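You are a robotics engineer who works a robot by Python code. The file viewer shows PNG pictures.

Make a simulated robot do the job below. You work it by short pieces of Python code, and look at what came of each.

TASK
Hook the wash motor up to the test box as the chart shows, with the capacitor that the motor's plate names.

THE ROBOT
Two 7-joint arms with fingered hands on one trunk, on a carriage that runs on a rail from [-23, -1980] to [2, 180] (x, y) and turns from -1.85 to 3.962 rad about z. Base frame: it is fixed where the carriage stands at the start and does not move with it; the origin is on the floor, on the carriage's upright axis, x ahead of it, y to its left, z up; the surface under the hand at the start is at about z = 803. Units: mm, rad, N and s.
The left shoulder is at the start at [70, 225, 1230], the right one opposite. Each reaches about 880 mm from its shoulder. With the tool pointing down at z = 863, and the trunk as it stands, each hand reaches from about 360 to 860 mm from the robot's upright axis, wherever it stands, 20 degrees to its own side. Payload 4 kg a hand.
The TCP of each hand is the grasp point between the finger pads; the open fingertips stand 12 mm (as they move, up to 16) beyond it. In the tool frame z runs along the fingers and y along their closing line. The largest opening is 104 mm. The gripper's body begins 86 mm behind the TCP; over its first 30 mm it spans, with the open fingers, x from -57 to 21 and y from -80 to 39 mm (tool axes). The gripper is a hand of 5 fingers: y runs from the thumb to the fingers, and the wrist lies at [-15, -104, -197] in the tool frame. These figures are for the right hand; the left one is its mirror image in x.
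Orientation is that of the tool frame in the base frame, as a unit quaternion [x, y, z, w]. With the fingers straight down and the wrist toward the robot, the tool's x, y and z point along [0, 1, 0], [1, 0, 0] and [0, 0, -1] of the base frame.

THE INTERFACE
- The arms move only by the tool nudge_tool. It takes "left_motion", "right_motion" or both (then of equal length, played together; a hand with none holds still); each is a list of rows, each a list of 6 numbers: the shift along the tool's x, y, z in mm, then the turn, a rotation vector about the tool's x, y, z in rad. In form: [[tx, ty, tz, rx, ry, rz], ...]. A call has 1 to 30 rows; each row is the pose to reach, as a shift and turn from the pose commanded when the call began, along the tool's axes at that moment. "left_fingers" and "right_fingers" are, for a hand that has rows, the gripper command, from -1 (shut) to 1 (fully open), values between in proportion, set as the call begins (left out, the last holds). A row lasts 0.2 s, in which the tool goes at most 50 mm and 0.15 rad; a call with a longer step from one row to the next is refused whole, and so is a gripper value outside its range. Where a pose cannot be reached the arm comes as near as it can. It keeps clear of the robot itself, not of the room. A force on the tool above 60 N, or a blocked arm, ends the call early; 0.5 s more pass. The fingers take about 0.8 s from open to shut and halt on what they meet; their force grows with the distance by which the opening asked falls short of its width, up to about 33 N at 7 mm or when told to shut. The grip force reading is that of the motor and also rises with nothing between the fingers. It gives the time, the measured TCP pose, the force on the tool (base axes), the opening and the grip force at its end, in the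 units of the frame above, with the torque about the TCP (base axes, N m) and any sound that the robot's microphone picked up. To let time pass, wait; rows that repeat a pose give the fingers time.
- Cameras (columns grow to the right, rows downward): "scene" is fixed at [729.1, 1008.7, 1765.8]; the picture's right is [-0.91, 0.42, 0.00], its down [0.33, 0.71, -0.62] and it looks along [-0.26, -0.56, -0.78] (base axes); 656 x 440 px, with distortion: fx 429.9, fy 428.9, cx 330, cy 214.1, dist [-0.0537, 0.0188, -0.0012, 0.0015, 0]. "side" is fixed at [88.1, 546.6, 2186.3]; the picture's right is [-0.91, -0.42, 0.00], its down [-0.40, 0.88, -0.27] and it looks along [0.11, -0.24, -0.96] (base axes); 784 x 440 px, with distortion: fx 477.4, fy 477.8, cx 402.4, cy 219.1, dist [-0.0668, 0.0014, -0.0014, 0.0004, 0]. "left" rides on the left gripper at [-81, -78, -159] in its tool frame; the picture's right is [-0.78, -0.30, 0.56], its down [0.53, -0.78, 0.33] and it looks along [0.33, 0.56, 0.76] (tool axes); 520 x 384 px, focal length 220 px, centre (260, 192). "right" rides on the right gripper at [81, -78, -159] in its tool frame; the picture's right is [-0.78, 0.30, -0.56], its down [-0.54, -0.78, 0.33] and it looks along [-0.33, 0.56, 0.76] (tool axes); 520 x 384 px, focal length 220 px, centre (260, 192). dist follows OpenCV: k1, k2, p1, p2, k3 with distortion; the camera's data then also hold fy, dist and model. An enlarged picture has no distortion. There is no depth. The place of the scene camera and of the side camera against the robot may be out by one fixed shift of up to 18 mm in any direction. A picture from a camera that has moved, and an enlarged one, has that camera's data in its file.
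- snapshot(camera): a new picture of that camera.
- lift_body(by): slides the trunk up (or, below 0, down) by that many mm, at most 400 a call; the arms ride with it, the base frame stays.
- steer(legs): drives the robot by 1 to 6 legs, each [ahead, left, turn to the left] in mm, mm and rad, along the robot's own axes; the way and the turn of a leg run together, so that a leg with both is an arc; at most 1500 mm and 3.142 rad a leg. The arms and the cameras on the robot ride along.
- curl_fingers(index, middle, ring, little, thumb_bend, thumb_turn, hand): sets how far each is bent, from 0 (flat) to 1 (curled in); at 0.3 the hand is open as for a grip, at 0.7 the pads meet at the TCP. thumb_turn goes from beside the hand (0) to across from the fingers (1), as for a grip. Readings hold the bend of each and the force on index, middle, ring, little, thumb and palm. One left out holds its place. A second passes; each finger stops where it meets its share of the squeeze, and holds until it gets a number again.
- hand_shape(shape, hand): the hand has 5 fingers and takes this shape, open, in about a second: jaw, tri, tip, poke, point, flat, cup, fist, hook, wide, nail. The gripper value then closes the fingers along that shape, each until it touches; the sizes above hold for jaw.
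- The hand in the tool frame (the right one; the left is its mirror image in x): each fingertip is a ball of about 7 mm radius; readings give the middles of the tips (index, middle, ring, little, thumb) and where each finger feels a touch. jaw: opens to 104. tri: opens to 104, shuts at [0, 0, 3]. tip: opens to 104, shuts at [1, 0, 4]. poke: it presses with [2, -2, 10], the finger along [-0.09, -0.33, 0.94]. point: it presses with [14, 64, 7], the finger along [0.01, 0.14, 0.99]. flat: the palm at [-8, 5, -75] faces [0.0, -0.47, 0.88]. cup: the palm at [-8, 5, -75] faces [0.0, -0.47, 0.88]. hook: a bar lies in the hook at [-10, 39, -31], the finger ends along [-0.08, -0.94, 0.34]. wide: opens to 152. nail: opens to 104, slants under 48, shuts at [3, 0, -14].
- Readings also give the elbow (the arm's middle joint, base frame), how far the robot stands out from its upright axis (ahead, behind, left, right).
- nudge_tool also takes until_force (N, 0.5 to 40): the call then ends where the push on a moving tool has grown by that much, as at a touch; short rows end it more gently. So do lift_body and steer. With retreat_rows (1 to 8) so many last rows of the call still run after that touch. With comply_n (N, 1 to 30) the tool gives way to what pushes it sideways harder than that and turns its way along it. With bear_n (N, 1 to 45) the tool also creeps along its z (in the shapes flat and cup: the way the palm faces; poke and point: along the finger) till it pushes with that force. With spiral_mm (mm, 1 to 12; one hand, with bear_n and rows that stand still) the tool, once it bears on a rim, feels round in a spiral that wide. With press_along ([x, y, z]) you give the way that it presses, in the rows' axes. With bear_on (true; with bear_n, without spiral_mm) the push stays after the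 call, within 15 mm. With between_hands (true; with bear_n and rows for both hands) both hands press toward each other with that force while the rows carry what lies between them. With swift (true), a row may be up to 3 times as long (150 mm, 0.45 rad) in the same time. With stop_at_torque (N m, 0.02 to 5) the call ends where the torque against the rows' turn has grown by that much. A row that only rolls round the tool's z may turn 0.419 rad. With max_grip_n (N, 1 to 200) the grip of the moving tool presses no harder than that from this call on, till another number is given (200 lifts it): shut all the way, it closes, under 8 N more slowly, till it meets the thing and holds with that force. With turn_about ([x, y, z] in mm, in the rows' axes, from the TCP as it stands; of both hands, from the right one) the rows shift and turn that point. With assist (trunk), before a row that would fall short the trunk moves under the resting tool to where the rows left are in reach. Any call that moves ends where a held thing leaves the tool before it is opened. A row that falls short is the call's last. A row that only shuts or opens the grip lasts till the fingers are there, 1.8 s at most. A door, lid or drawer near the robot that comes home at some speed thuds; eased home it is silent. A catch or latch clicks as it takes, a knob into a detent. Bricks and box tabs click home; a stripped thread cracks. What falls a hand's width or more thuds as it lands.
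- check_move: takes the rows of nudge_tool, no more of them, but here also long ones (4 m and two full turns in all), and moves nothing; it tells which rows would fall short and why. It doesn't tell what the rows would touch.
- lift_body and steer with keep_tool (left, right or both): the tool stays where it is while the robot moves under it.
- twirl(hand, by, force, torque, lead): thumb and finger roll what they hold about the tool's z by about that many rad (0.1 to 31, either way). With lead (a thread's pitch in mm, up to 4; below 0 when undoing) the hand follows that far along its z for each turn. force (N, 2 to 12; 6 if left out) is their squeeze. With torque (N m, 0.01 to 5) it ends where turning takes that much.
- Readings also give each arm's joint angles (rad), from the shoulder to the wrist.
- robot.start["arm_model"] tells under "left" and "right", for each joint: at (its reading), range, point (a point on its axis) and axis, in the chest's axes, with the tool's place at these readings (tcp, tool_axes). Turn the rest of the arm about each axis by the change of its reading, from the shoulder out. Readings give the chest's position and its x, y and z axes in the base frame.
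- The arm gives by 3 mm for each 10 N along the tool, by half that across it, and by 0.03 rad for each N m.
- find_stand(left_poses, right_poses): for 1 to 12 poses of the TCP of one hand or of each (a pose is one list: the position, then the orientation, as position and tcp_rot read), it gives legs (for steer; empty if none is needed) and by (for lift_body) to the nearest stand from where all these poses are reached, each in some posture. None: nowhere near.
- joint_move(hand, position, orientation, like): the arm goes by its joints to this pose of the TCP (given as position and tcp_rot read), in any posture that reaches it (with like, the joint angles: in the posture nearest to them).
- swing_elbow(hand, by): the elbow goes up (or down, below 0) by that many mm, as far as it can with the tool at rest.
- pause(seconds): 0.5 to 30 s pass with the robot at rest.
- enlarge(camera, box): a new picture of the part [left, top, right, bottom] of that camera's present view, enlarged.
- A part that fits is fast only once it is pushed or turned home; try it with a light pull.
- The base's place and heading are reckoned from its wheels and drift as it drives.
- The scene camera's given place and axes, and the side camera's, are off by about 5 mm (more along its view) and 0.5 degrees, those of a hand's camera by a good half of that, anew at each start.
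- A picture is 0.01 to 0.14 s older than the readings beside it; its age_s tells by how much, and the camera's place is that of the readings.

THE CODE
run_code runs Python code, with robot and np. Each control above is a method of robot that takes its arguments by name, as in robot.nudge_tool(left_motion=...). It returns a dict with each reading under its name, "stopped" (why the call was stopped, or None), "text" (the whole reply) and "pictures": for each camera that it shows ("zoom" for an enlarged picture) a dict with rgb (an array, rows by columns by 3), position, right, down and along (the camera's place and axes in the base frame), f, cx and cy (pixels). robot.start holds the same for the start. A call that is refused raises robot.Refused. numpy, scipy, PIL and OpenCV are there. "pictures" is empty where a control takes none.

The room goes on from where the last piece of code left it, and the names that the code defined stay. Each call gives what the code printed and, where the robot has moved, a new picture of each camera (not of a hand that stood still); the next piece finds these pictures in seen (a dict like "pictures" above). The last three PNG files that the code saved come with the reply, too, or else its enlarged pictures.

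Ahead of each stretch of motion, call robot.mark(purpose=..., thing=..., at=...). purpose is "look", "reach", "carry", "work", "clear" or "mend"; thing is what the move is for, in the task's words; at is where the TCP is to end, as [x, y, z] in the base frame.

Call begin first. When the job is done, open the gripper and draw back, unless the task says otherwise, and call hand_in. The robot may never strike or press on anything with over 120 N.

Request:
begin()

```text
The code runs in /workdir/runs/start0.
time_s: 0.0
left_position: [389.0, 488.0, 1155.2]
left_tcp_rot: [0.707, 0.707, 0.001, 0.0]
left_ft_force: [0.0, 0.7, -0.9]
left_wrist_torque: [0.01, 0.0, -0.01]
left_width: 103.4
left_grip_force: 0.0
left_shape: jaw
left_bend: [0.3, 0.3, 0.3, 0.3, 0.3, 0.97]
left_finger forces: [0.0, 0.0, 0.0, 0.0, 0.0, 0.0]
left_fingertips: [[-6.4, 57.9, 3.8], [10.7, 59.0, 3.8], [28.4, 60.7, 0.2], [42.7, 57.1, -19.0], [-0.1, -59.6, 1.5]]
left_joint angles: [-0.086, 1.187, 0.857, 2.065, 1.36, -1.778, 0.197]
left_elbow: [73.9, 542.5, 1115.3]
right_position: [623.2, 38.5, 1131.9]
right_tcp_rot: [0.707, 0.707, 0.0, 0.0]
right_ft_force: [0.1, 0.6, -0.3]
right_wrist_torque: [0.03, -0.01, 0.0]
right_width: 103.6
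right_grip_force: 0.1
right_shape: jaw
right_bend: [0.3, 0.3, 0.3, 0.3, 0.3, 0.97]
right_finger forces: [0.0, 0.0, 0.0, 0.0, 0.0, 0.0]
right_fingertips: [[5.7, 58.2, 3.6], [-11.0, 59.8, 4.2], [-28.7, 59.3, -0.7], [-43.8, 57.1, -18.7], [0.2, -59.2, 1.9]]
right_joint angles: [1.489, 0.134, -1.152, 1.44, 0.812, -1.705, 1.091]
right_elbow: [411.0, -255.8, 1211.3]
trunk travel left (down, up): [-725.0, 215.0]
robot x, y, heading: [-0.5, 0.8, -0.002]
stands out: [699.0, 228.0, 612.0, 2201.0]
chest position: [-0.5, -0.8, 1231.0]
chest axes: [[1.0, 0.0, 0.0], [0.0, 1.0, 0.0], [0.0, 0.0, 1.0]]
at 0 s; pictures: scene, right, left, side
```

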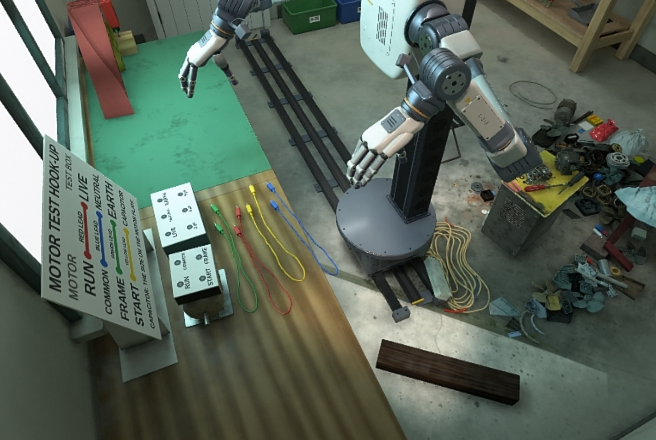

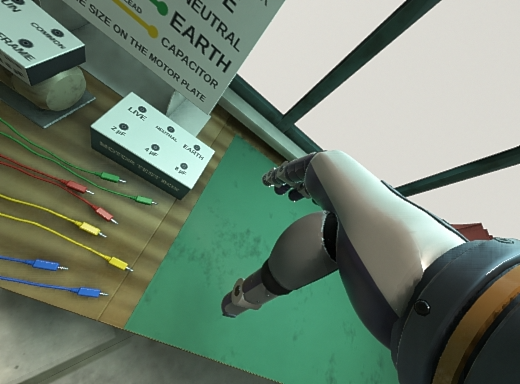

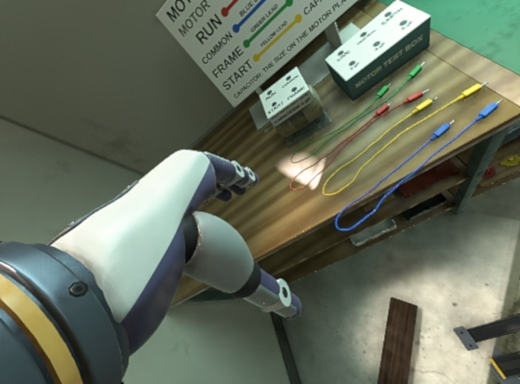

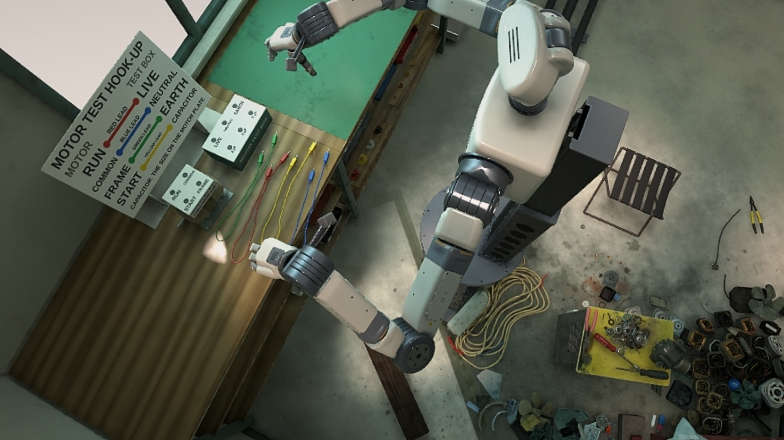

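```python
import numpy as np, cv2, json
from PIL import Image
print(robot.start.keys())
for k,p in robot.start['pictures'].items():
    print(k, {a:(b if a!='rgb' else b.shape) for a,b in p.items()})
print(robot.start['arm_model'])
z1=robot.enlarge(camera='side',box=[30,20,230,240])
Image.fromarray(z1['pictures']['zoom']['rgb']).save('a1.png')
z2=robot.enlarge(camera='side',box=[150,85,290,235])
Image.fromarray(z2['pictures']['zoom']['rgb']).save('a2.png')
z3=robot.enlarge(camera='scene',box=[135,170,275,340])
Image.fromarray(z3['pictures']['zoom']['rgb']).save('a3.png')
print({a:(b if a!='rgb' else b.shape) for a,b in z3['pictures']['zoom'].items()})
```

```text
dict_keys(['stopped', 'text', 'time_s', 'left_position', 'left_tcp_rot', 'left_ft_force', 'left_wrist_torque', 'left_width', 'left_grip_force', 'left_shape', 'left_bend', 'left_finger forces', 'left_fingertips', 'left_joint angles', 'left_elbow', 'right_position', 'right_tcp_rot', 'right_ft_force', 'right_wrist_torque', 'right_width', 'right_grip_force', 'right_shape', 'right_bend', 'right_finger forces', 'right_fingertips', 'right_joint angles', 'right_elbow', 'trunk travel left (down, up)', 'robot x, y, heading', 'stands out', 'chest position', 'chest axes', 'pictures', 'arm_model'])
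scene {'position': array([ 729.1, 1008.7, 1765.8]), 'right': array([-0.9085,  0.4178,  0.    ]), 'down': array([ 0.3278,  0.7128, -0.6201]), 'along': array([-0.2591, -0.5634, -0.7845]), 'f': 429.9, 'cx': 330.0, 'cy': 214.1, 'fy': 428.9, 'dist': array([-0.0537,  0.0188, -0.0012,  0.0015,  0.    ]), 'model': 'radial', 'age_s': 0.054, 'rgb': (440, 656, 3)}
right {'position': array([ 546. ,  118.9, 1291.4]), 'right': array([ 0.2977, -0.7746,  0.5579]), 'down': array([-0.7755, -0.537 , -0.3318]), 'along': array([ 0.5567, -0.3339, -0.7607]), 'f': 220.5, 'cx': 260.0, 'cy': 192.0, 'age_s': 0.044, 'rgb': (384, 520, 3)}
left {'position': array([ 309.2,  406.7, 1315.7]), 'right': array([-0.2959, -0.7753, -0.558 ]), 'down': array([-0.7768,  0.5353, -0.3318]), 'along': array([ 0.5559,  0.3353, -0.7606]), 'f': 220.5, 'cx': 260.0, 'cy': 192.0, 'age_s': 0.027, 'rgb': (384, 520, 3)}
side {'position': array([  88.1,  546.6, 2186.3]), 'right': array([-0.909 , -0.4169,  0.    ]), 'down': array([-0.4019,  0.8763, -0.2655]), 'along': array([ 0.1107, -0.2414, -0.9641]), 'f': 477.4, 'cx': 402.4, 'cy': 219.1, 'fy': 477.8, 'dist': array([-0.0668,  0.0014, -0.0014,  0.0004,  0.    ]), 'model': 'radial', 'age_s': 0.083, 'rgb': (440, 784, 3)}
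{'left': {'at': [-0.08465, 1.18717, 0.85643, 2.06542, 1.35961, -1.77919, 0.1967], 'range': [[-1.15192, 2.96706], [-0.40143, 2.56563], [-2.56563, 2.56563], [0.03491, 2.51327], [-2.86234, 2.86234], [-2.00713, 2.00713], [-3.00197, 3.00197]], 'point': [[70.0, 155.0, 0.0], [70.0, 225.0, 0.0], [66.7, 319.6, -38.0], [73.5, 545.9, -113.9], [145.4, 545.4, -38.4], [285.0, 503.7, 123.3], [318.1, 503.7, 79.3]], 'axis': [[0.0, -1.0, 0.0], [0.9964, 0.0, -0.0845], [0.0316, -0.9273, 0.3729], [0.7015, -0.2452, -0.6692], [-0.6417, 0.1912, -0.7427], [-0.1561, -0.9807, -0.1176], [-0.6019, 0.0, 0.7986]], 'slides': [False, False, False, False, False, False, False], 'tcp': [389.5, 488.7, -74.0], 'tool_axes': [[0.0, 1.0, 0.0], [1.0, 0.0, 0.0001], [0.0001, 0.0, -1.0]]}, 'right': {'at': [1.48789, 0.13509, -1.15139, 1.43972, 0.81071, -1.70484, 1.09153], 'range': [[-1.15192, 2.96706], [-0.40143, 2.56563], [-2.56563, 2.56563], [0.03491, 2.51327], [-2.86234, 2.86234], [-2.00713, 2.00713], [-3.00197, 3.00197]], 'point': [[70.0, -155.0, 0.0], [70.0, -225.0, 0.0], [170.7, -238.7, -8.4], [408.8, -252.7, -20.0], [457.1, -167.7, 16.4], [518.9, 23.7, 99.5], [552.0, 23.8, 55.5]], 'axis': [[0.0, -1.0, 0.0], [-0.0828, 0.0, -0.9966], [0.9875, -0.1347, -0.082], [0.0209, -0.4035, 0.9147], [0.284, 0.8797, 0.3815], [0.7092, -0.4605, 0.5338], [0.6016, 0.0004, -0.7988]], 'slides': [False, False, False, False, False, False, False], 'tcp': [623.3, 38.8, -97.8], 'tool_axes': [[-0.0008, 1.0, -0.0001], [1.0, 0.0008, -0.0003], [-0.0003, -0.0001, -1.0]]}}
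{'position': array([ 729.1, 1008.7, 1765.8]), 'right': array([-0.9085,  0.4178,  0.    ]), 'down': array([ 0.3278,  0.7128, -0.6201]), 'along': array([-0.2591, -0.5634, -0.7845]), 'f': 1102.2, 'cx': 652.9, 'cy': 114.3, 'age_s': 0.054, 'rgb': (444, 656, 3)}
at 0 s; pictures: a1.png, a2.png, a3.png
```

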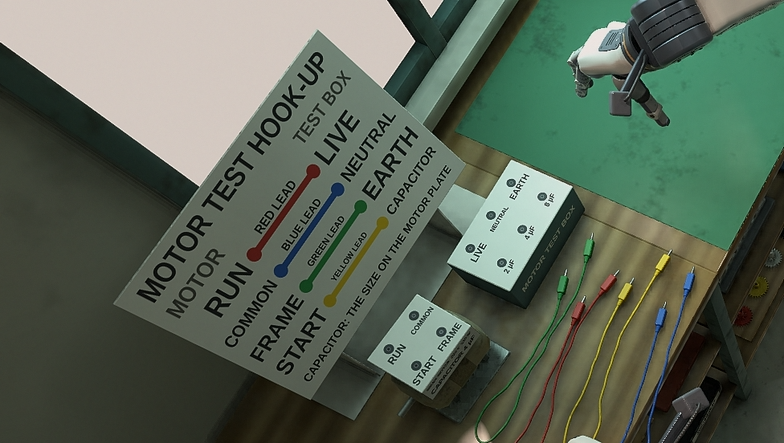

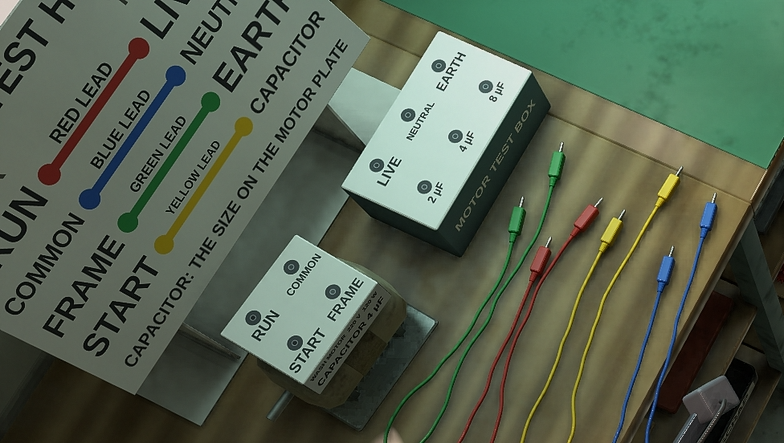

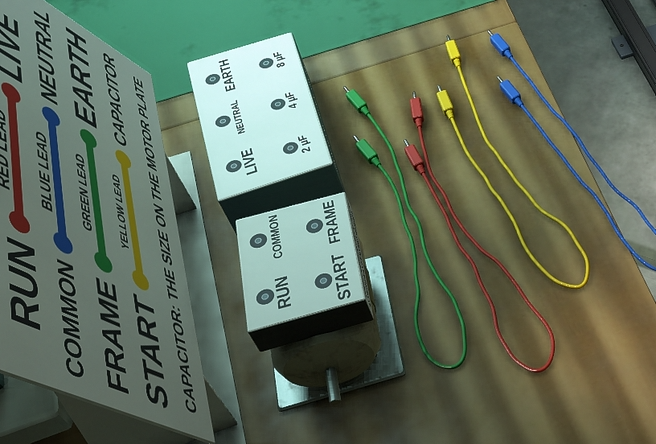

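```python
z=robot.enlarge(camera='side',box=[170,175,230,230]); Image.fromarray(z['pictures']['zoom']['rgb']).save('a1.png')
z=robot.enlarge(camera='left',box=[255,60,335,145]); Image.fromarray(z['pictures']['zoom']['rgb']).save('a2.png')
z=robot.enlarge(camera='right',box=[20,160,180,310]); Image.fromarray(z['pictures']['zoom']['rgb']).save('a3.png')
```

```text
at 0 s; pictures: a1.png, a2.png, a3.png
```

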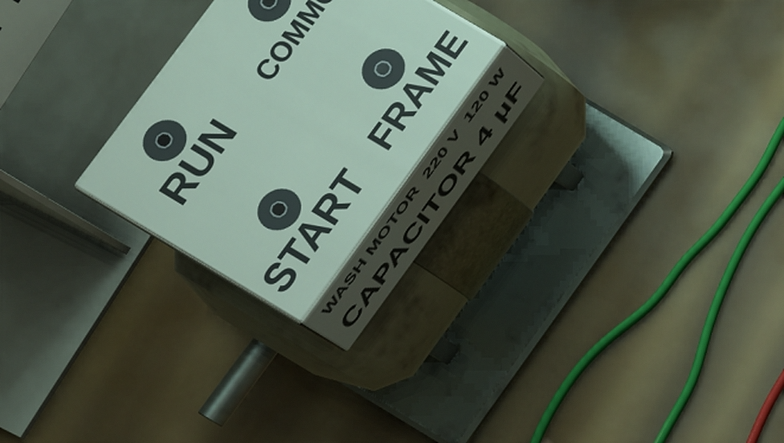

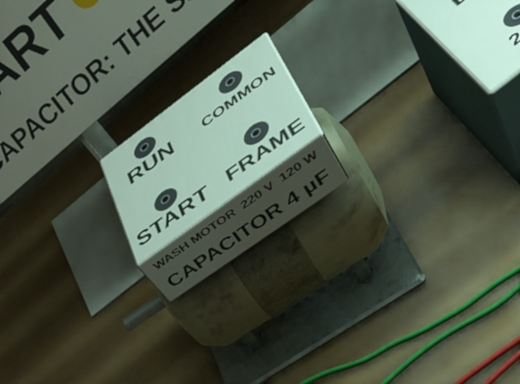

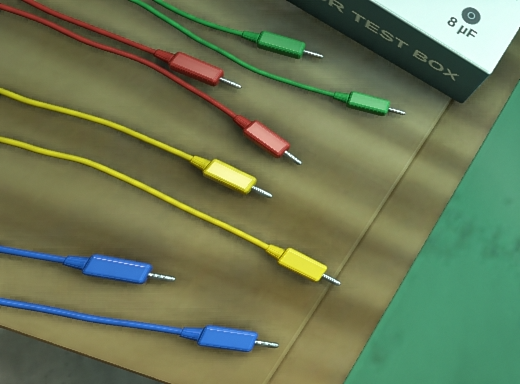

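```python
from scipy.spatial.transform import Rotation as Rot
from scipy.optimize import least_squares
np.set_printoptions(precision=2,suppress=True,linewidth=160)
def camR(p):
    M=np.array([p['right'],p['down'],p['along']],float)
    U,_,Vt=np.linalg.svd(M); return U@Vt
def proj(p,X):
    X=np.atleast_2d(np.array(X,float)); c=(X-p['position'])@camR(p).T
    x=c[:,0]/c[:,2]; y=c[:,1]/c[:,2]
    if 'dist' in p and p['dist'] is not None:
        k1,k2,p1,p2,k3=p['dist']; r2=x*x+y*y; d=1+k1*r2+k2*r2**2+k3*r2**3
        x,y=x*d+2*p1*x*y+p2*(r2+2*x*x), y*d+p1*(r2+2*y*y)+2*p2*x*y
    return np.c_[p['f']*x+p['cx'],p.get('fy',p['f'])*y+p['cy']]
def ray(p,uv):
    if 'dist' in p and p['dist'] is not None:
        K=np.array([[p['f'],0,p['cx']],[0,p.get('fy',p['f']),p['cy']],[0,0,1]])
        x,y=cv2.undistortPoints(np.array([[uv]],float),K,np.array(p['dist']))[0,0]
    else: x,y=(uv[0]-p['cx'])/p['f'],(uv[1]-p['cy'])/p['f']
    d=camR(p).T@np.array([x,y,1.]); return np.array(p['position'],float),d/np.linalg.norm(d)
def onz(p,uv,z):
    o,d=ray(p,uv); return o+d*(z-o[2])/d[2]
def tri(obs):
    A=np.zeros((3,3));b=np.zeros(3);rs=[ray(p,uv) for p,uv in obs]
    for o,d in rs:
        M=np.eye(3)-np.outer(d,d);A+=M;b+=M@o
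    X=np.linalg.solve(A,b)
    return X,[float(np.linalg.norm(np.cross(X-o,d))) for o,d in rs]
def zoom(cam,box,name=None):
    p=robot.enlarge(camera=cam,box=[int(round(v)) for v in box])['pictures']['zoom']
    if name: Image.fromarray(p['rgb']).save(name)
    return p
Z={}
Z['side_box']=zoom('side',[170,90,300,175],'a1.png')
Z['scene_box']=zoom('scene',[125,178,235,252],'a2.png')
Z['right_box']=zoom('right',[85,88,220,188],'a3.png')
for k in Z: print(k,Z[k]['f'],Z[k]['cx'],Z[k]['cy'],Z[k]['rgb'].shape)
```

```text
side_box 2421.2 1254.8 667.3 (443, 784, 3)
scene_box 2503.3 1210.8 215.5 (444, 656, 3)
right_box 846.7 672.8 399.4 (384, 520, 3)
at 0 s; pictures: a1.png, a2.png, a3.png
```

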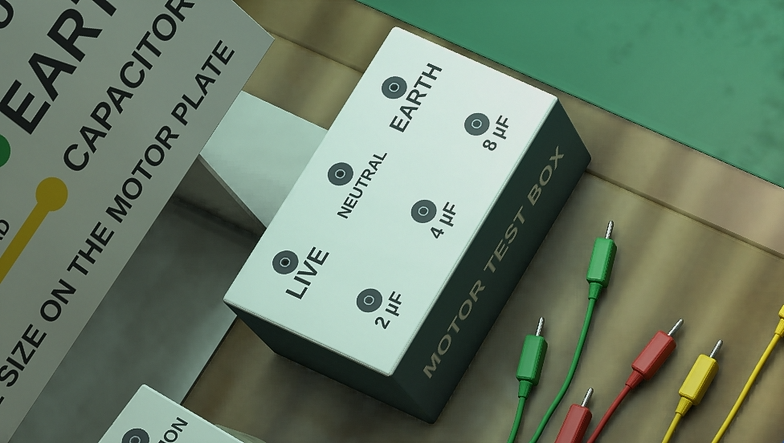

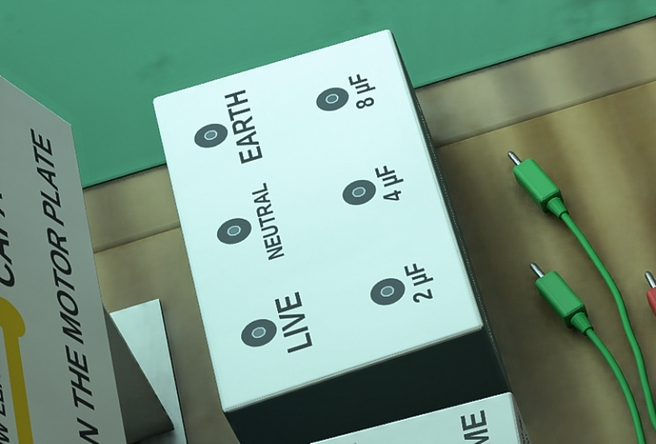

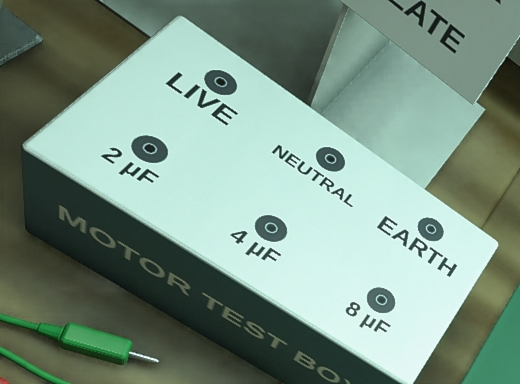

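```python
Z['side_mot']=zoom('side',[135,158,255,226],'a1.png')
Z['scene_mot']=zoom('scene',[140,238,250,312],'a2.png')
Z['right_mot']=zoom('right',[0,0,120,90],'a3.png')
```

```text
at 0 s; pictures: a1.png, a2.png, a3.png
```

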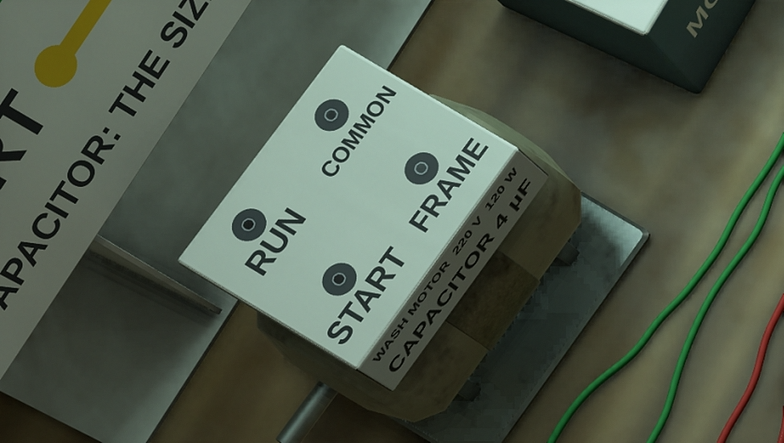

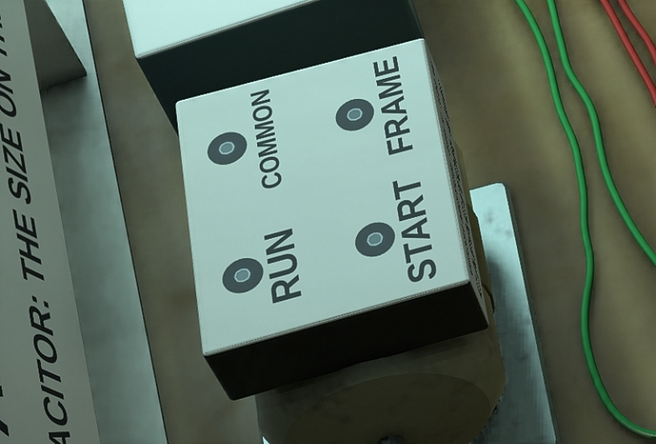

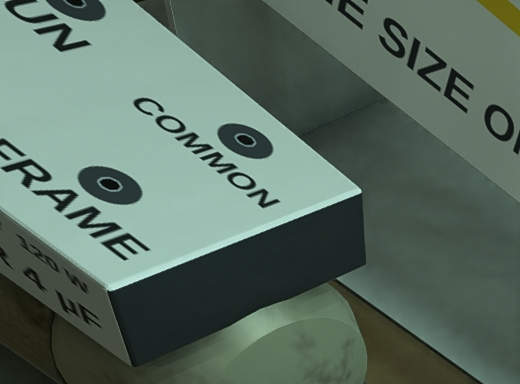

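```python
Z['left_mot']=zoom('left',[245,60,335,128],'a1.png')
Z['left_box']=zoom('left',[320,0,440,90],'a2.png')
Z['left_pl']=zoom('left',[370,50,510,154],'a3.png')
```

```text
at 0 s; pictures: a1.png, a2.png, a3.png
```

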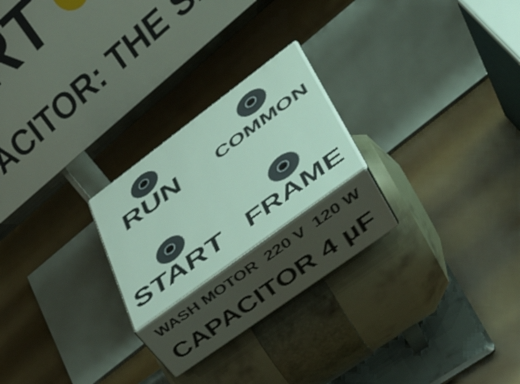

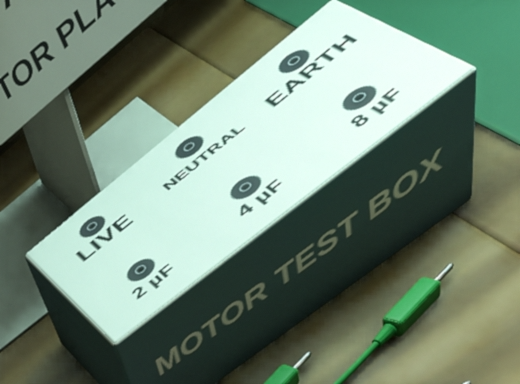

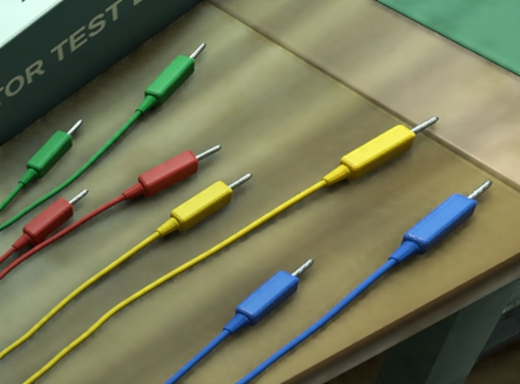

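```python
Z['side_pl']=zoom('side',[225,122,355,195],'a1.png')
Z['scene_pl']=zoom('scene',[195,172,305,246],'a2.png')
Z['right_pl']=zoom('right',[55,160,165,242],'a3.png')
```

```text
at 0 s; pictures: a1.png, a2.png, a3.png
```

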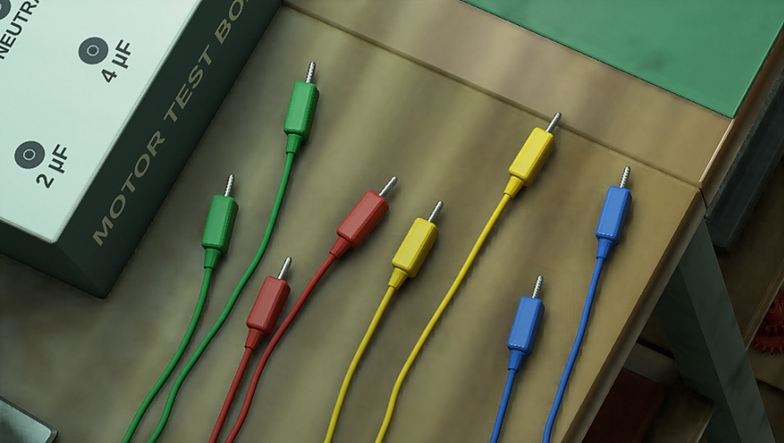

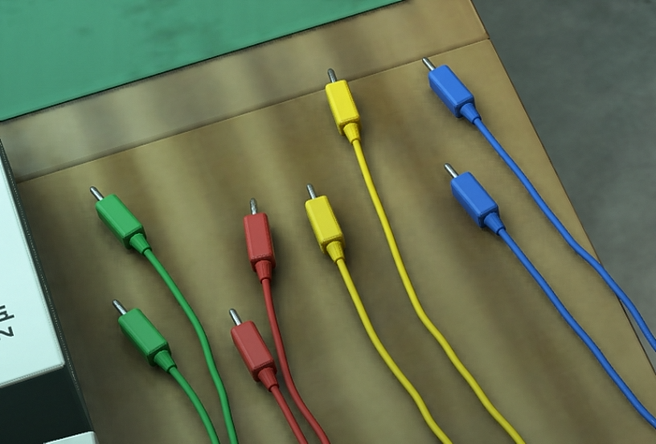

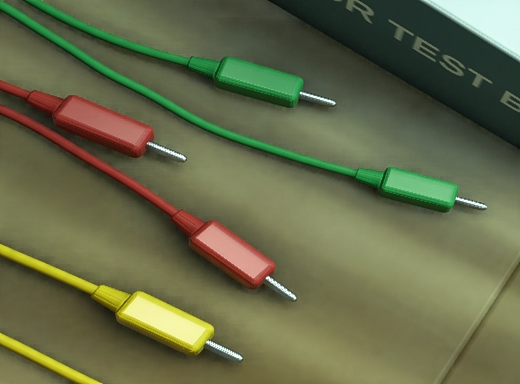

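```python
Z['right_pl2']=zoom('right',[20,160,180,310])
obs={
'side_box':dict(EARTH=(394,87.5),NEUTRAL=(340,174),LIVE=(285,262),C8=(476.5,124),C4=(423.5,211.5),C2=(369,300)),
'scene_box':dict(EARTH=(210.5,135),NEUTRAL=(234,231),LIVE=(258.5,332.5),C8=(332.5,99),C4=(359,192),C2=(387,291)),
'right_box':dict(EARTH=(430.5,229),NEUTRAL=(330,158.5),LIVE=(220.5,82),C8=(380.5,300),C4=(270,228),C2=(149.5,148.5)),
'left_box':dict(EARTH=(293.5,61),NEUTRAL=(189,147),LIVE=(92,226),C8=(359,97.5),C4=(246,187),C2=(141,269.5)),
'side_mot':dict(COMMON=(331.5,115),RUN=(249,224.5),FRAME=(421.5,168),START=(339,279)),
'scene_mot':dict(COMMON=(227,148),RUN=(242.5,275),FRAME=(354.5,114.5),START=(374.5,239)),
'right_mot':dict(COMMON=(245,140.5),FRAME=(110.5,184)),
'left_mot':dict(COMMON=(251,102),RUN=(144.5,184.5),FRAME=(284,166),START=(170.5,249)),
'side_pl':dict(G1t=(312.5,62),G1r=(290.5,152),G2t=(232,175),G2r=(209,267),R1t=(396,177.5),R1r=(333,256),R2t=(289.5,257),R2r=(249.5,347),Y1t=(559.5,113),Y1r=(508,196),Y2t=(441,202),Y2r=(392,287),B1t=(628.5,167),B1r=(601,257),B2t=(541,276),B2r=(513,369)),
'scene_pl':dict(G1t=(92,187),G1r=(146,250),G2t=(114,301),G2r=(171,368),R1t=(253,199),R1r=(265,278),R2t=(232,309),R2r=(273,387),Y1t=(330.5,69),Y1r=(355,140),Y2t=(309,185),Y2r=(339,259),B1t=(424,58),B1r=(476,119),B2t=(446.5,164.5),B2r=(500,230)),
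'left_pl':dict(G1t=(205,43.5),G1r=(141,110),G2t=(81,120.5),G2r=(22,182),R1t=(220,147),R1r=(125,195),R2t=(87.5,190),R2r=(15,247),Y1t=(438,118.5),Y1r=(326,180),Y2t=(251,175),Y2r=(159,232),B1t=(490.5,182),B1r=(392,261),B2t=(313,260),B2r=(226,331)),
'right_pl':dict(G1t=(487,206),G1r=(357,175),G2t=(336,103),G2r=(190,63),R1t=(297,299),R1r=(176,215),R2t=(186,159),R2r=(29,97),Y2t=(243,359),Y2r=(95,291)),
'right_pl2':dict(Y1t=(340,283),Y1r=(268,248),B1t=(278,345),B1r=(183,332),B2t=(175,278),B2r=(66,261)),
}
names=sorted({n for o in obs.values() for n in o})
X0={n:tri([(Z[k],o[n]) for k,o in obs.items() if n in o]) for n in names}
for n in names: print(n,X0[n][0],np.round(X0[n][1],1))
cams=['side','scene','left','right']
def adj(p,d):
    q=dict(p); q['position']=p['position']+d[:3]; R=camR(p)@Rot.from_rotvec(d[3:6]).as_matrix().T
    q['right'],q['down'],q['along']=R; return q
def res(v):
    d={c:v[6*i:6*i+6].copy() for i,c in enumerate(cams)}; sh=v[24:27]; P=v[27:].reshape(-1,3); r=[]
    for c in cams:
        s=(4,0.008) if c in('side','scene') else (2.2,0.004)
        r+=list(d[c][:3]/s[0])+list(d[c][3:]/s[1])
    r+=list(sh/10)
    for k,o in obs.items():
        c=k.split('_')[0]; dd=d[c].copy()
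        if c in('side','scene'): dd[:3]+=sh
        q=adj(Z[k],dd)
        for n,uv in o.items(): r+=list((proj(q,P[names.index(n)])[0]-uv)/(0.7 if n[-1] not in 'tr' else 1.5))
    return np.array(r)
v0=np.r_[np.zeros(27),np.concatenate([X0[n][0] for n in names])]
s=least_squares(res,v0); v=s.x
print(s.cost,len(s.fun)-len(v)); 
for i,c in enumerate(cams): print(c,v[6*i:6*i+3],v[6*i+3:6*i+6]*57.3)
print(v[24:27])
P={n:v[27+3*i:30+3*i] for i,n in enumerate(names)}
for n in names: print(n,P[n])
for n in ['G1','G2','R1','R2','Y1','Y2','B1','B2']:
    d=P[n+'t']-P[n+'r']; print(n,np.linalg.norm(d),np.degrees(np.arctan2(d[1],d[0])))
CADJ={c:v[6*i:6*i+6].copy() for i,c in enumerate(cams)}
for c in('side','scene'): CADJ[c][:3]+=v[24:27]
```

```text
B1r [532.08 150.34 797.65] [14.9 15.   1.2  1.2]
B1t [542.4   98.02 797.21] [14.3 15.8  2.5  1. ]
B2r [545.6  225.29 798.79] [14.7 14.   0.8  1.9]
B2t [556.21 172.84 797.97] [14.5 15.3  1.9  1.5]
C2 [792.67 242.59 877.44] [12.5 13.8  1.4  1.5]
C4 [791.78 179.74 877.14] [12.4 14.7  1.5  2.1]
C8 [791.18 116.78 876.94] [12.6 15.7  1.7  2.4]
COMMON [837.29 382.42 934.  ] [11.7 11.9  0.9  1.7]
EARTH [847.7  116.44 877.99] [12.2 15.4  1.9  2.1]
FRAME [788.2  387.43 933.34] [12.  11.9  1.1  1.2]
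G1r [708.23 165.8  801.21] [13.4 15.2  2.4  1.1]
G1t [722.73 115.16 801.25] [13.1 16.1  2.2  1.9]
G2r [716.02 241.39 802.09] [13.3 14.2  1.9  1.2]
G2t [730.78 190.48 801.24] [13.1 14.9  1.7  1.4]
LIVE [849.19 242.2  878.36] [12.2 13.9  1.2  1.8]
NEUTRAL [848.46 179.41 878.05] [12.2 14.7  1.7  1.9]
R1r [660.12 208.03 801.3 ] [13.  14.1  1.8  1.1]
R1t [651.68 155.03 799.  ] [13.5 15.3  1.8  1.2]
R2r [675.19 271.86 801.54] [13.9 13.6  1.2  1.8]
R2t [680.54 218.77 800.9 ] [13.7 14.7  1.3  1.3]
RUN [844.11 441.37 933.21] [11.4 11.2  2.3]
START [795.1  446.53 932.64] [11.5 11.3  2.2]
Y1r [592.82 139.17 799.17] [13.3 15.2  2.6  0.9]
Y1t [589.65  85.7  797.89] [14.1 16.1  2.6  1.4]
Y2r [623.69 211.12 800.83] [13.8 14.2  1.6  1.5]
Y2t [623.43 157.29 798.32] [13.8 15.3  1.9  1. ]
17.539224388993432 126
side [-2.55  1.47 -0.12] [ 0.19  0.15 -0.06]
scene [ 1.71 -0.44  1.16] [-0.59 -0.09  0.65]
left [ 1.75 -0.82 -0.66] [0.03 0.12 0.13]
right [-1.5   0.51  0.35] [ 0.11 -0.01 -0.15]
[-5.26  6.44  6.46]
B1r [530.45 152.61 805.  ]
B1t [540.73 100.4  804.72]
B2r [543.66 226.91 805.46]
B2t [554.31 174.54 804.7 ]
C2 [791.41 243.79 880.03]
C4 [790.63 180.95 879.93]
C8 [790.19 118.03 879.82]
COMMON [836.45 383.67 935.22]
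EARTH [847.33 117.47 879.96]
FRAME [786.92 388.62 935.13]
G1r [706.26 167.41 805.93]
G1t [721.05 116.86 805.99]
G2r [713.98 242.71 806.15]
G2t [729.   191.86 805.4 ]
LIVE [848.46 243.35 880.15]
NEUTRAL [847.87 180.52 879.98]
R1r [658.04 209.48 806.51]
R1t [649.81 156.72 804.58]
R2r [672.88 273.24 806.26]
R2t [678.57 220.14 805.71]
RUN [842.45 443.32 935.34]
START [792.95 448.37 935.33]
Y1r [590.87 141.17 805.87]
Y1t [587.77  88.01 804.9 ]
Y2r [621.47 212.73 806.71]
Y2t [621.53 159.05 804.33]
G1 52.66748053726675 -73.68425952319208
G2 53.03216813946563 -73.54960349123185
R1 53.432404943788356 -98.86416014570871
R2 53.405335113431974 -83.88674298671543
Y1 53.263776758014 -93.33689263182498
Y2 53.740580582650765 -89.93167165681152
B1 53.21160621493186 -78.8532325818627
B2 53.45442146561172 -78.50605335690416
at 0 s; pictures: 020_zoom.png
```

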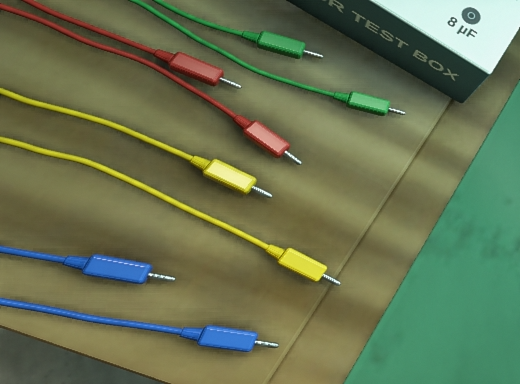

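```python
A=lambda k: adj(Z[k],CADJ[k.split('_')[0]])
Z['side_y2']=zoom('side',[268,143,312,178],'a1.png')
Z['right_y2']=zoom('right',[72,215,112,245],'a2.png')
Z['scene_all']=zoom('scene',[190,170,370,325],'a3.png')
for k in ['side_y2','right_y2','scene_all']: print(k,Z[k]['f'])
S=robot.start['pictures']
sc=adj(S['scene'],CADJ['scene']); sd=adj(S['side'],CADJ['side'])
for nm,a,b in [('chart TL',(41,294),(42,168)),('chart TR',(45,134),(139,31)),('chart BR',(138,201),(211,96)),('chart BL',(161,341),(137,222))]:
    print(nm,tri([(sc,a),(sd,b)]))
for nm,a,b in [('box',(153,99),(394,27)),('box',(390,29),(558,97)),('box',(483,328),(391,376)),('box',(224,412),(223,301))]:
    print(nm,tri([(A('scene_box'),a),(A('side_box'),b)]))
for nm,a,b in [('mot',(176,102),(342,45)),('mot',(424,39),(518,148)),('mot',(471,282),(358,369)),('mot',(203,356),(179,259))]:
    print(nm,tri([(A('scene_mot'),a),(A('side_mot'),b)]))
print('box bottom',tri([(A('side_box'),(591,161)),(A('left_box'),(471,200))]))
```

```text
side_y2 6000.8
right_y2 2822.5
scene_all 1216.2
chart TL (array([1012.08,  546.14, 1189.49]), [0.7635765845424789, 0.7635765845425175])
chart TR (array([ 999.46,  138.33, 1191.29]), [0.27721574990910847, 0.2772157499088372])
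chart BR (array([898.96, 136.33, 925.63]), [4.600218696115691, 4.6002186961159035])
chart BL (array([905.73, 556.35, 919.29]), [6.390743846586446, 6.390743846586199])
box (array([868.5 ,  81.61, 878.52]), [0.18558621760639954, 0.1855862176062371])
box (array([755.34,  81.59, 877.85]), [0.3426060992965841, 0.3426060992966911])
box (array([757.29, 279.29, 877.09]), [0.09062994313703053, 0.09062994313698969])
box (array([870.09, 279.28, 878.57]), [0.40101430536697386, 0.40101430536700194])
mot (array([850.71, 352.72, 934.01]), [0.19395609210452341, 0.19395609210462247])
mot (array([752.89, 362.73, 933.9 ]), [0.4916447658137325, 0.4916447658138861])
mot (array([764.29, 480.5 , 933.75]), [0.4463491357343628, 0.4463491357341631])
mot (array([863.43, 469.73, 932.88]), [0.1364623466815699, 0.1364623466817866])
box bottom (array([754.08,  84.12, 801.48]), [0.40701767315927523, 0.4070176731593711])
at 0 s; pictures: a1.png, a2.png, a3.png
```

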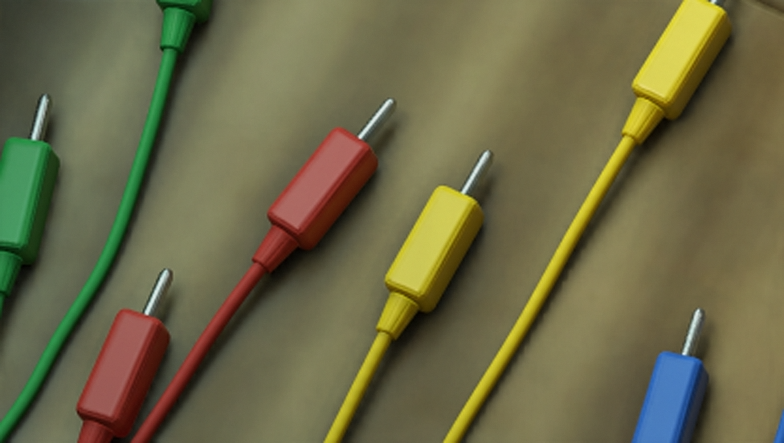

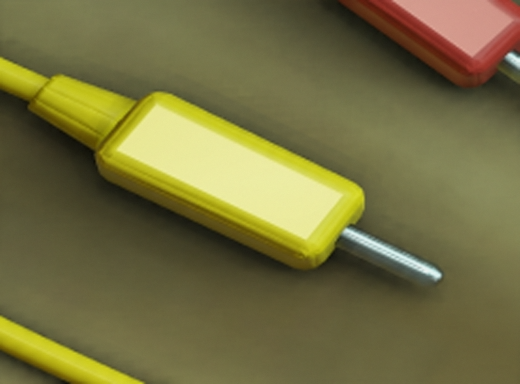

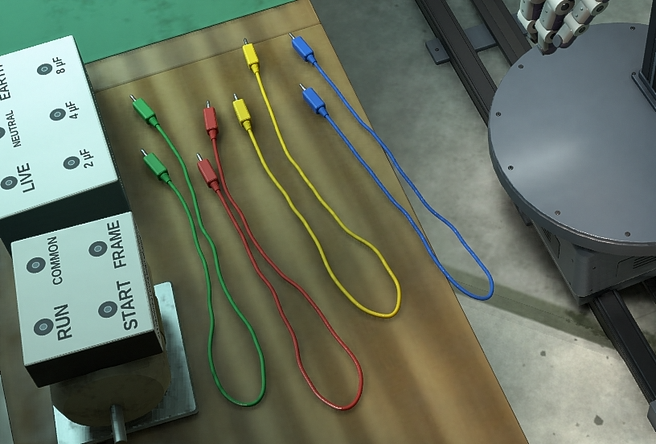

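```python
q=A('right_y2')
for nm,uv,z in [('tip',(443,276),805.3),('pinbase',(338,236),805.3),('rear',(38,92),805.3),('top rear far',(153,92),810.5),('top rear near',(98,155),810.5),('top front far',(364,187),810.5),('top front near',(316,256),810.5),('bot front near',(312,269),800.5)]:
    print(nm,onz(q,uv,z))
q=A('side_y2')
for nm,uv,z in [('tip',(490,151),805.3),('rear',(384,333),805.3),('tfl',(440,185),810.5),('tfr',(477,201),810.5),('trl',(385,281),810.5),('trr',(421,298),810.5),('brr',(430,311),800.5)]:
    print(nm,onz(q,uv,z))
q=A('scene_all')
cab={'G':[(157,126),(182,165),(195,215),(212,250),(222,290),(250,335),(264,375),(258,400),(243,405),(220,388),(210,350),(212,310),(205,260),(185,210),(167,181)],
'R':[(213,138),(218,170),(240,215),(275,270),(310,295),(335,335),(358,365),(358,395),(340,408),(315,392),(298,355),(283,310),(255,260),(217,190)],
'Y':[(257,73),(272,120),(290,160),(345,230),(380,255),(398,290),(395,311),(380,316),(350,300),(325,255),(295,210),(270,178),(248,130)],
'B':[(315,63),(345,100),(380,145),(410,185),(455,230),(488,275),(490,297),(470,297),(440,268),(410,215),(370,165),(326,116)]}
for k,c in cab.items():
    W=np.array([onz(q,uv,802) for uv in c]); print(k,np.linalg.norm(np.diff(W,axis=0),axis=1).sum()); print(W[:,:2].round().tolist())
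print('edge',onz(q,(312,0),800),onz(q,(528,443),800))
Z['side_all']=zoom('side',[200,130,350,290],'a1.png')
Z['left_all']=zoom('left',[270,70,510,250],'a2.png')
Z['scene_chart']=zoom('scene',[30,120,260,400],'a3.png')
```

```text
tip [621.65 159.1  805.3 ]
pinbase [620.66 172.98 805.3 ]
rear [621.28 213.11 805.3 ]
top rear far [626.46 201.63 810.5 ]
top rear near [616.53 201.66 810.5 ]
top front far [626.91 173.72 810.5 ]
top front near [616.41 173.   810.5 ]
bot front near [616.18 173.47 800.5 ]
tip [621.16 159.11 805.3 ]
rear [622.32 212.7  805.3 ]
tfl [626.13 173.75 810.5 ]
tfr [615.83 173.7  810.5 ]
trl [626.51 201.82 810.5 ]
trr [616.35 202.08 810.5 ]
brr [616.59 201.65 800.5 ]
G 623.6672605870992
[[706.0, 166.0], [697.0, 225.0], [702.0, 290.0], [698.0, 335.0], [702.0, 382.0], [693.0, 438.0], [693.0, 481.0], [706.0, 502.0], [719.0, 501.0], [732.0, 477.0], [730.0, 437.0], [717.0, 399.0], [707.0, 344.0], [709.0, 280.0], [716.0, 239.0]]
R 630.618865123073
[[658.0, 205.0], [666.0, 246.0], [662.0, 308.0], [650.0, 381.0], [629.0, 420.0], [623.0, 469.0], [614.0, 506.0], [625.0, 533.0], [643.0, 538.0], [658.0, 515.0], [660.0, 474.0], [657.0, 425.0], [664.0, 363.0], [673.0, 270.0]]
Y 619.6604921566925
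[[591.0, 139.0], [596.0, 207.0], [596.0, 264.0], [575.0, 366.0], [555.0, 406.0], [553.0, 449.0], [564.0, 468.0], [579.0, 468.0], [598.0, 441.0], [602.0, 385.0], [611.0, 324.0], [621.0, 277.0], [623.0, 210.0]]
B 628.7318215868942
[[530.0, 151.0], [518.0, 213.0], [507.0, 283.0], [498.0, 342.0], [479.0, 409.0], [471.0, 468.0], [479.0, 490.0], [496.0, 483.0], [509.0, 443.0], [511.0, 375.0], [525.0, 303.0], [544.0, 225.0]]
edge [500.59  58.19 800.  ] [508.45 632.58 800.  ]
at 0 s; pictures: a1.png, a2.png, a3.png
```

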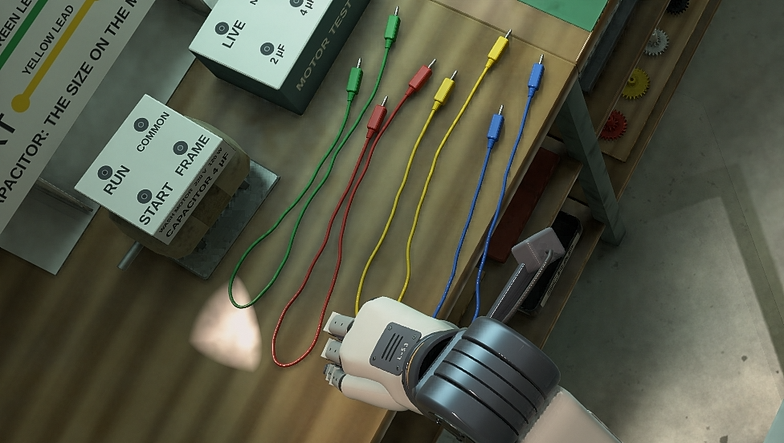

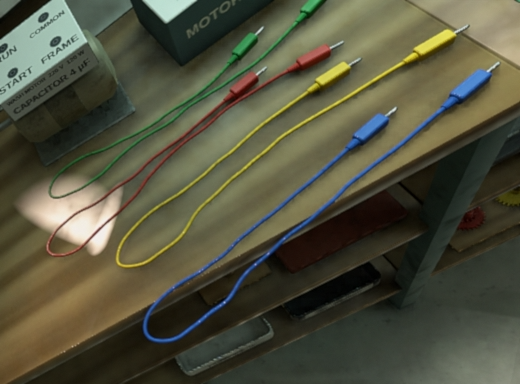

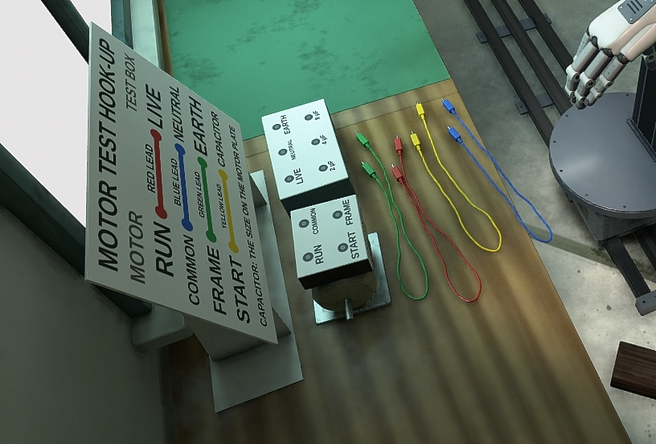

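```python
AM=robot.start['arm_model']
def fk(hand,q):
    m=AM[hand]; R=np.eye(3); t=np.zeros(3); pts=[]
    for i in range(7):
        a=np.array(m['axis'][i]);a=a/np.linalg.norm(a); c=np.array(m['point'][i])
        pts.append(R@c+t)
        Ri=Rot.from_rotvec(a*(q[i]-m['at'][i])).as_matrix()
        t=t+R@(c-Ri@c); R=R@Ri
    return R@np.array(m['tcp'])+t, R@np.array(m['tool_axes']).T, pts
U=np.array([0,0,1.])
def Rpick(psi,th):
    psi,th=np.radians([psi,th]); d=np.array([np.cos(psi),np.sin(psi),0]); y=np.cross(U,d); z=np.cos(th)*d-np.sin(th)*U
    return np.c_[np.cross(y,z),y,z]
def Rins(phi,th):
    phi,th=np.radians([phi,th]); h=np.array([np.cos(phi),np.sin(phi),0]); z=np.sin(th)*h-np.cos(th)*U; x=np.sin(th)*U+np.cos(th)*h
    return np.c_[x,np.cross(z,x),z]
def ik(hand,pos,R,stand,q0):
    by,hd,cz=stand; Rb=Rot.from_euler('z',hd).as_matrix(); pc=Rb.T@(np.array(pos)-[0,by,cz]); Rc=Rb.T@R
    rg=np.array(AM[hand]['range'])
    def f(q):
        p,Rq,_=fk(hand,q); return np.r_[p-pc,200*Rot.from_matrix(Rq@Rc.T).as_rotvec(),0.5*(q-q0)]
    s=least_squares(f,np.clip(q0,rg[:,0]+.06,rg[:,1]-.06),bounds=(rg[:,0]+.05,rg[:,1]-.05))
    return s.x,np.linalg.norm(s.fun[:6]),Rb@fk(hand,s.x)[2][3]+[0,by,cz]
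PL={n:((P[n+'t']+(P[n+'r']-P[n+'t'])/np.linalg.norm(P[n+'r']-P[n+'t'])*30),np.degrees(np.arctan2(*(P[n+'t']-P[n+'r'])[[1,0]]))) for n in ['G1','G2','R1','R2','Y1','Y2','B1','B2']}
qL=np.array(AM['left']['at'])
for stand in [(0,0,1231),(0,0,1130),(100,0,1150),(100,-0.3,1200),(170,-0.3,1200),(170,-0.5,1231),(100,-0.4,1231)]:
    print('stand',stand)
    q=qL
    for n in ['R2','B1','G1']:
        q,e,el=ik('left',PL[n][0],Rpick(PL[n][1],62),stand,q); print('  ',n,q,round(e,1),el.round())
    for n in ['RUN','LIVE','EARTH','START']:
        q2,e,el=ik('left',P[n]+[0,0,17],Rins(5,62),stand,q); print('  ',n,q2,round(e,1),el.round())
lp=[list(PL[n][0])+list(Rot.from_matrix(Rpick(PL[n][1],62)).as_quat()) for n in ['R2','B1','G1','Y1']]+[list(P[n]+[0,0,17])+list(Rot.from_matrix(Rins(5,62)).as_quat()) for n in ['RUN','LIVE','EARTH','START','COMMON']]
r=robot.find_stand(left_poses=[[float(x) for x in l] for l in lp]); print(r['text'])
```

```text
stand (0, 0, 1231)
   R2 [ 0.49  0.25  0.01  1.2   0.66 -1.04  0.08] 0.0 [243. 308. 949.]
   B1 [ 0.03  0.01 -0.04  1.85  0.26 -1.14  0.39] 0.0 [102. 226. 892.]
   G1 [ 0.54 -0.01 -0.01  1.16  0.23 -0.95  0.41] 0.0 [263. 223. 950.]
   RUN [ 1.23  0.42  0.51  0.12  0.88 -0.99 -2.86] 24.7 [ 365.  371. 1144.]
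   LIVE [ 1.01  0.12  0.25  0.43  1.03 -0.84 -2.67] 0.0 [ 365.  270. 1067.]
   EARTH [ 0.93 -0.02 -0.04  0.58  1.03 -0.65 -2.4 ] 0.0 [ 354.  218. 1043.]
   START [ 1.05  0.43  0.39  0.42  1.04 -1.18 -2.73] 0.0 [ 344.  374. 1095.]
stand (0, 0, 1130)
   R2 [ 0.56  0.32 -0.03  1.41  0.66 -1.26  0.26] 0.0 [258. 330. 866.]
   B1 [ 0.17  0.14 -0.13  2.05  0.3  -1.41  0.61] 0.0 [147. 270. 801.]
   G1 [ 0.62  0.08 -0.13  1.37  0.27 -1.2   0.57] 0.0 [283. 251. 865.]
   RUN [ 1.39  0.45  0.38  0.12  0.88 -1.09 -2.7 ] 10.6 [ 372.  378. 1093.]
   LIVE [ 0.98  0.21 -0.05  0.78  1.05 -0.92 -2.23] 0.0 [357. 294. 961.]
   EARTH [ 0.97  0.12 -0.36  0.87  0.99 -0.73 -1.92] 0.0 [359. 260. 954.]
   START [ 1.06  0.47  0.21  0.69  1.1  -1.27 -2.42] 0.0 [ 342.  384. 1001.]
stand (100, 0, 1150)
   R2 [ 0.53  0.15 -0.12  1.45  0.46 -1.21  0.39] 0.0 [258. 374. 870.]
   B1 [ 0.17 -0.04 -0.32  1.96  0.04 -1.34  0.7 ] 0.0 [146. 305. 819.]
   G1 [ 0.62 -0.08 -0.22  1.28  0.09 -1.12  0.7 ] 0.0 [283. 294. 886.]
   RUN [ 1.09  0.31  0.13  0.64  1.03 -1.09 -2.38] 0.0 [ 366.  430. 1018.]
   LIVE [ 0.95  0.12 -0.25  0.83  1.01 -0.75 -2.05] 0.0 [355. 360. 968.]
   EARTH [ 1.02 -0.01 -0.55  0.73  0.93 -0.55 -1.77] 0.0 [369. 312. 988.]
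   START [ 0.87  0.38  0.07  1.03  1.11 -1.15 -2.18] 0.0 [324. 452. 962.]
stand (100, -0.3, 1200)
   R2 [ 0.21  0.37  0.15  1.61  0.56 -1.12  0.42] 0.0 [252. 389. 895.]
   B1 [-0.09  0.04 -0.01  2.08  0.07 -1.2   0.69] 0.0 [128. 310. 860.]
   G1 [ 0.37  0.11  0.05  1.51  0.12 -1.1   0.68] 0.0 [280. 289. 893.]
   RUN [ 0.68  0.59  0.4   0.98  1.15 -1.14 -2.32] 0.0 [372. 424. 995.]
   LIVE [ 0.61  0.48 -0.1   1.15  1.09 -0.7  -1.94] 0.0 [359. 386. 962.]
   EARTH [ 1.24  0.67 -1.6   1.12  0.26 -0.16 -0.04] 0.0 [ 442.  405. 1108.]
   START [ 0.47  0.6   0.46  1.24  1.2  -1.17 -2.2 ] 0.0 [327. 442. 962.]
stand (170, -0.3, 1200)
   R2 [ 0.26  0.26  0.06  1.62  0.4  -1.13  0.52] 0.0 [260. 417. 888.]
   B1 [-0.02 -0.06 -0.15  2.   -0.11 -1.2   0.79] 0.0 [139. 340. 860.]
   G1 [ 0.43  0.01 -0.04  1.43 -0.02 -1.08  0.79] 0.0 [288. 321. 900.]
   RUN [ 0.62  0.54  0.26  1.14  1.12 -1.03 -2.14] 0.0 [361. 481. 976.]
   LIVE [ 0.73  0.57 -0.54  1.15  1.04 -0.48 -1.56] 0.0 [383. 469. 993.]
   EARTH [ 1.22  0.51 -1.55  1.03  0.3  -0.23 -0.11] 0.0 [ 452.  422. 1096.]
   START [ 0.42  0.58  0.29  1.39  1.16 -1.03 -2.02] 0.0 [317. 507. 951.]
stand (170, -0.5, 1231)
   R2 [ 0.05  0.33  0.29  1.69  0.47 -1.05  0.51] 0.0 [254. 418. 912.]
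   B1 [-0.17 -0.09  0.09  2.06 -0.08 -1.09  0.73] 0.0 [123. 328. 894.]
   G1 [ 0.28  0.08  0.2   1.54  0.01 -1.04  0.74] 0.0 [281. 307. 910.]
   RUN [ 0.35  0.62  0.59  1.23  1.18 -1.06 -2.2 ] 0.0 [363. 462. 982.]
   LIVE [ 0.91  1.06 -1.28  1.28 -0.04 -0.1   0.16] 0.0 [ 437.  514. 1122.]
   EARTH [ 0.87  0.76 -1.07  1.21  0.28 -0.3  -0.35] 0.0 [ 454.  432. 1072.]
   START [ 0.16  0.59  0.66  1.44  1.21 -1.07 -2.11] 0.0 [317. 480. 961.]
stand (100, -0.4, 1231)
   R2 [ 0.09  0.39  0.28  1.61  0.6  -1.04  0.38] 0.0 [247. 385. 921.]
   B1 [-0.18 -0.01  0.14  2.07  0.09 -1.1   0.62] 0.0 [112. 296. 893.]
   G1 [ 0.28  0.12  0.2   1.52  0.13 -1.04  0.63] 0.0 [273. 277. 913.]
   RUN [ 0.54  0.63  0.57  1.    1.17 -1.15 -2.38] 0.0 [ 374.  412. 1009.]
   LIVE [ 0.47  0.51  0.06  1.18  1.13 -0.69 -2.02] 0.0 [356. 376. 976.]
   EARTH [ 1.03  0.8  -1.35  1.17  0.24 -0.17 -0.16] 0.0 [ 442.  406. 1104.]
   START [ 0.33  0.61  0.64  1.25  1.22 -1.18 -2.28] 0.0 [327. 427. 979.]
legs: None
by: None
at 0 s; pictures: scene, side
```

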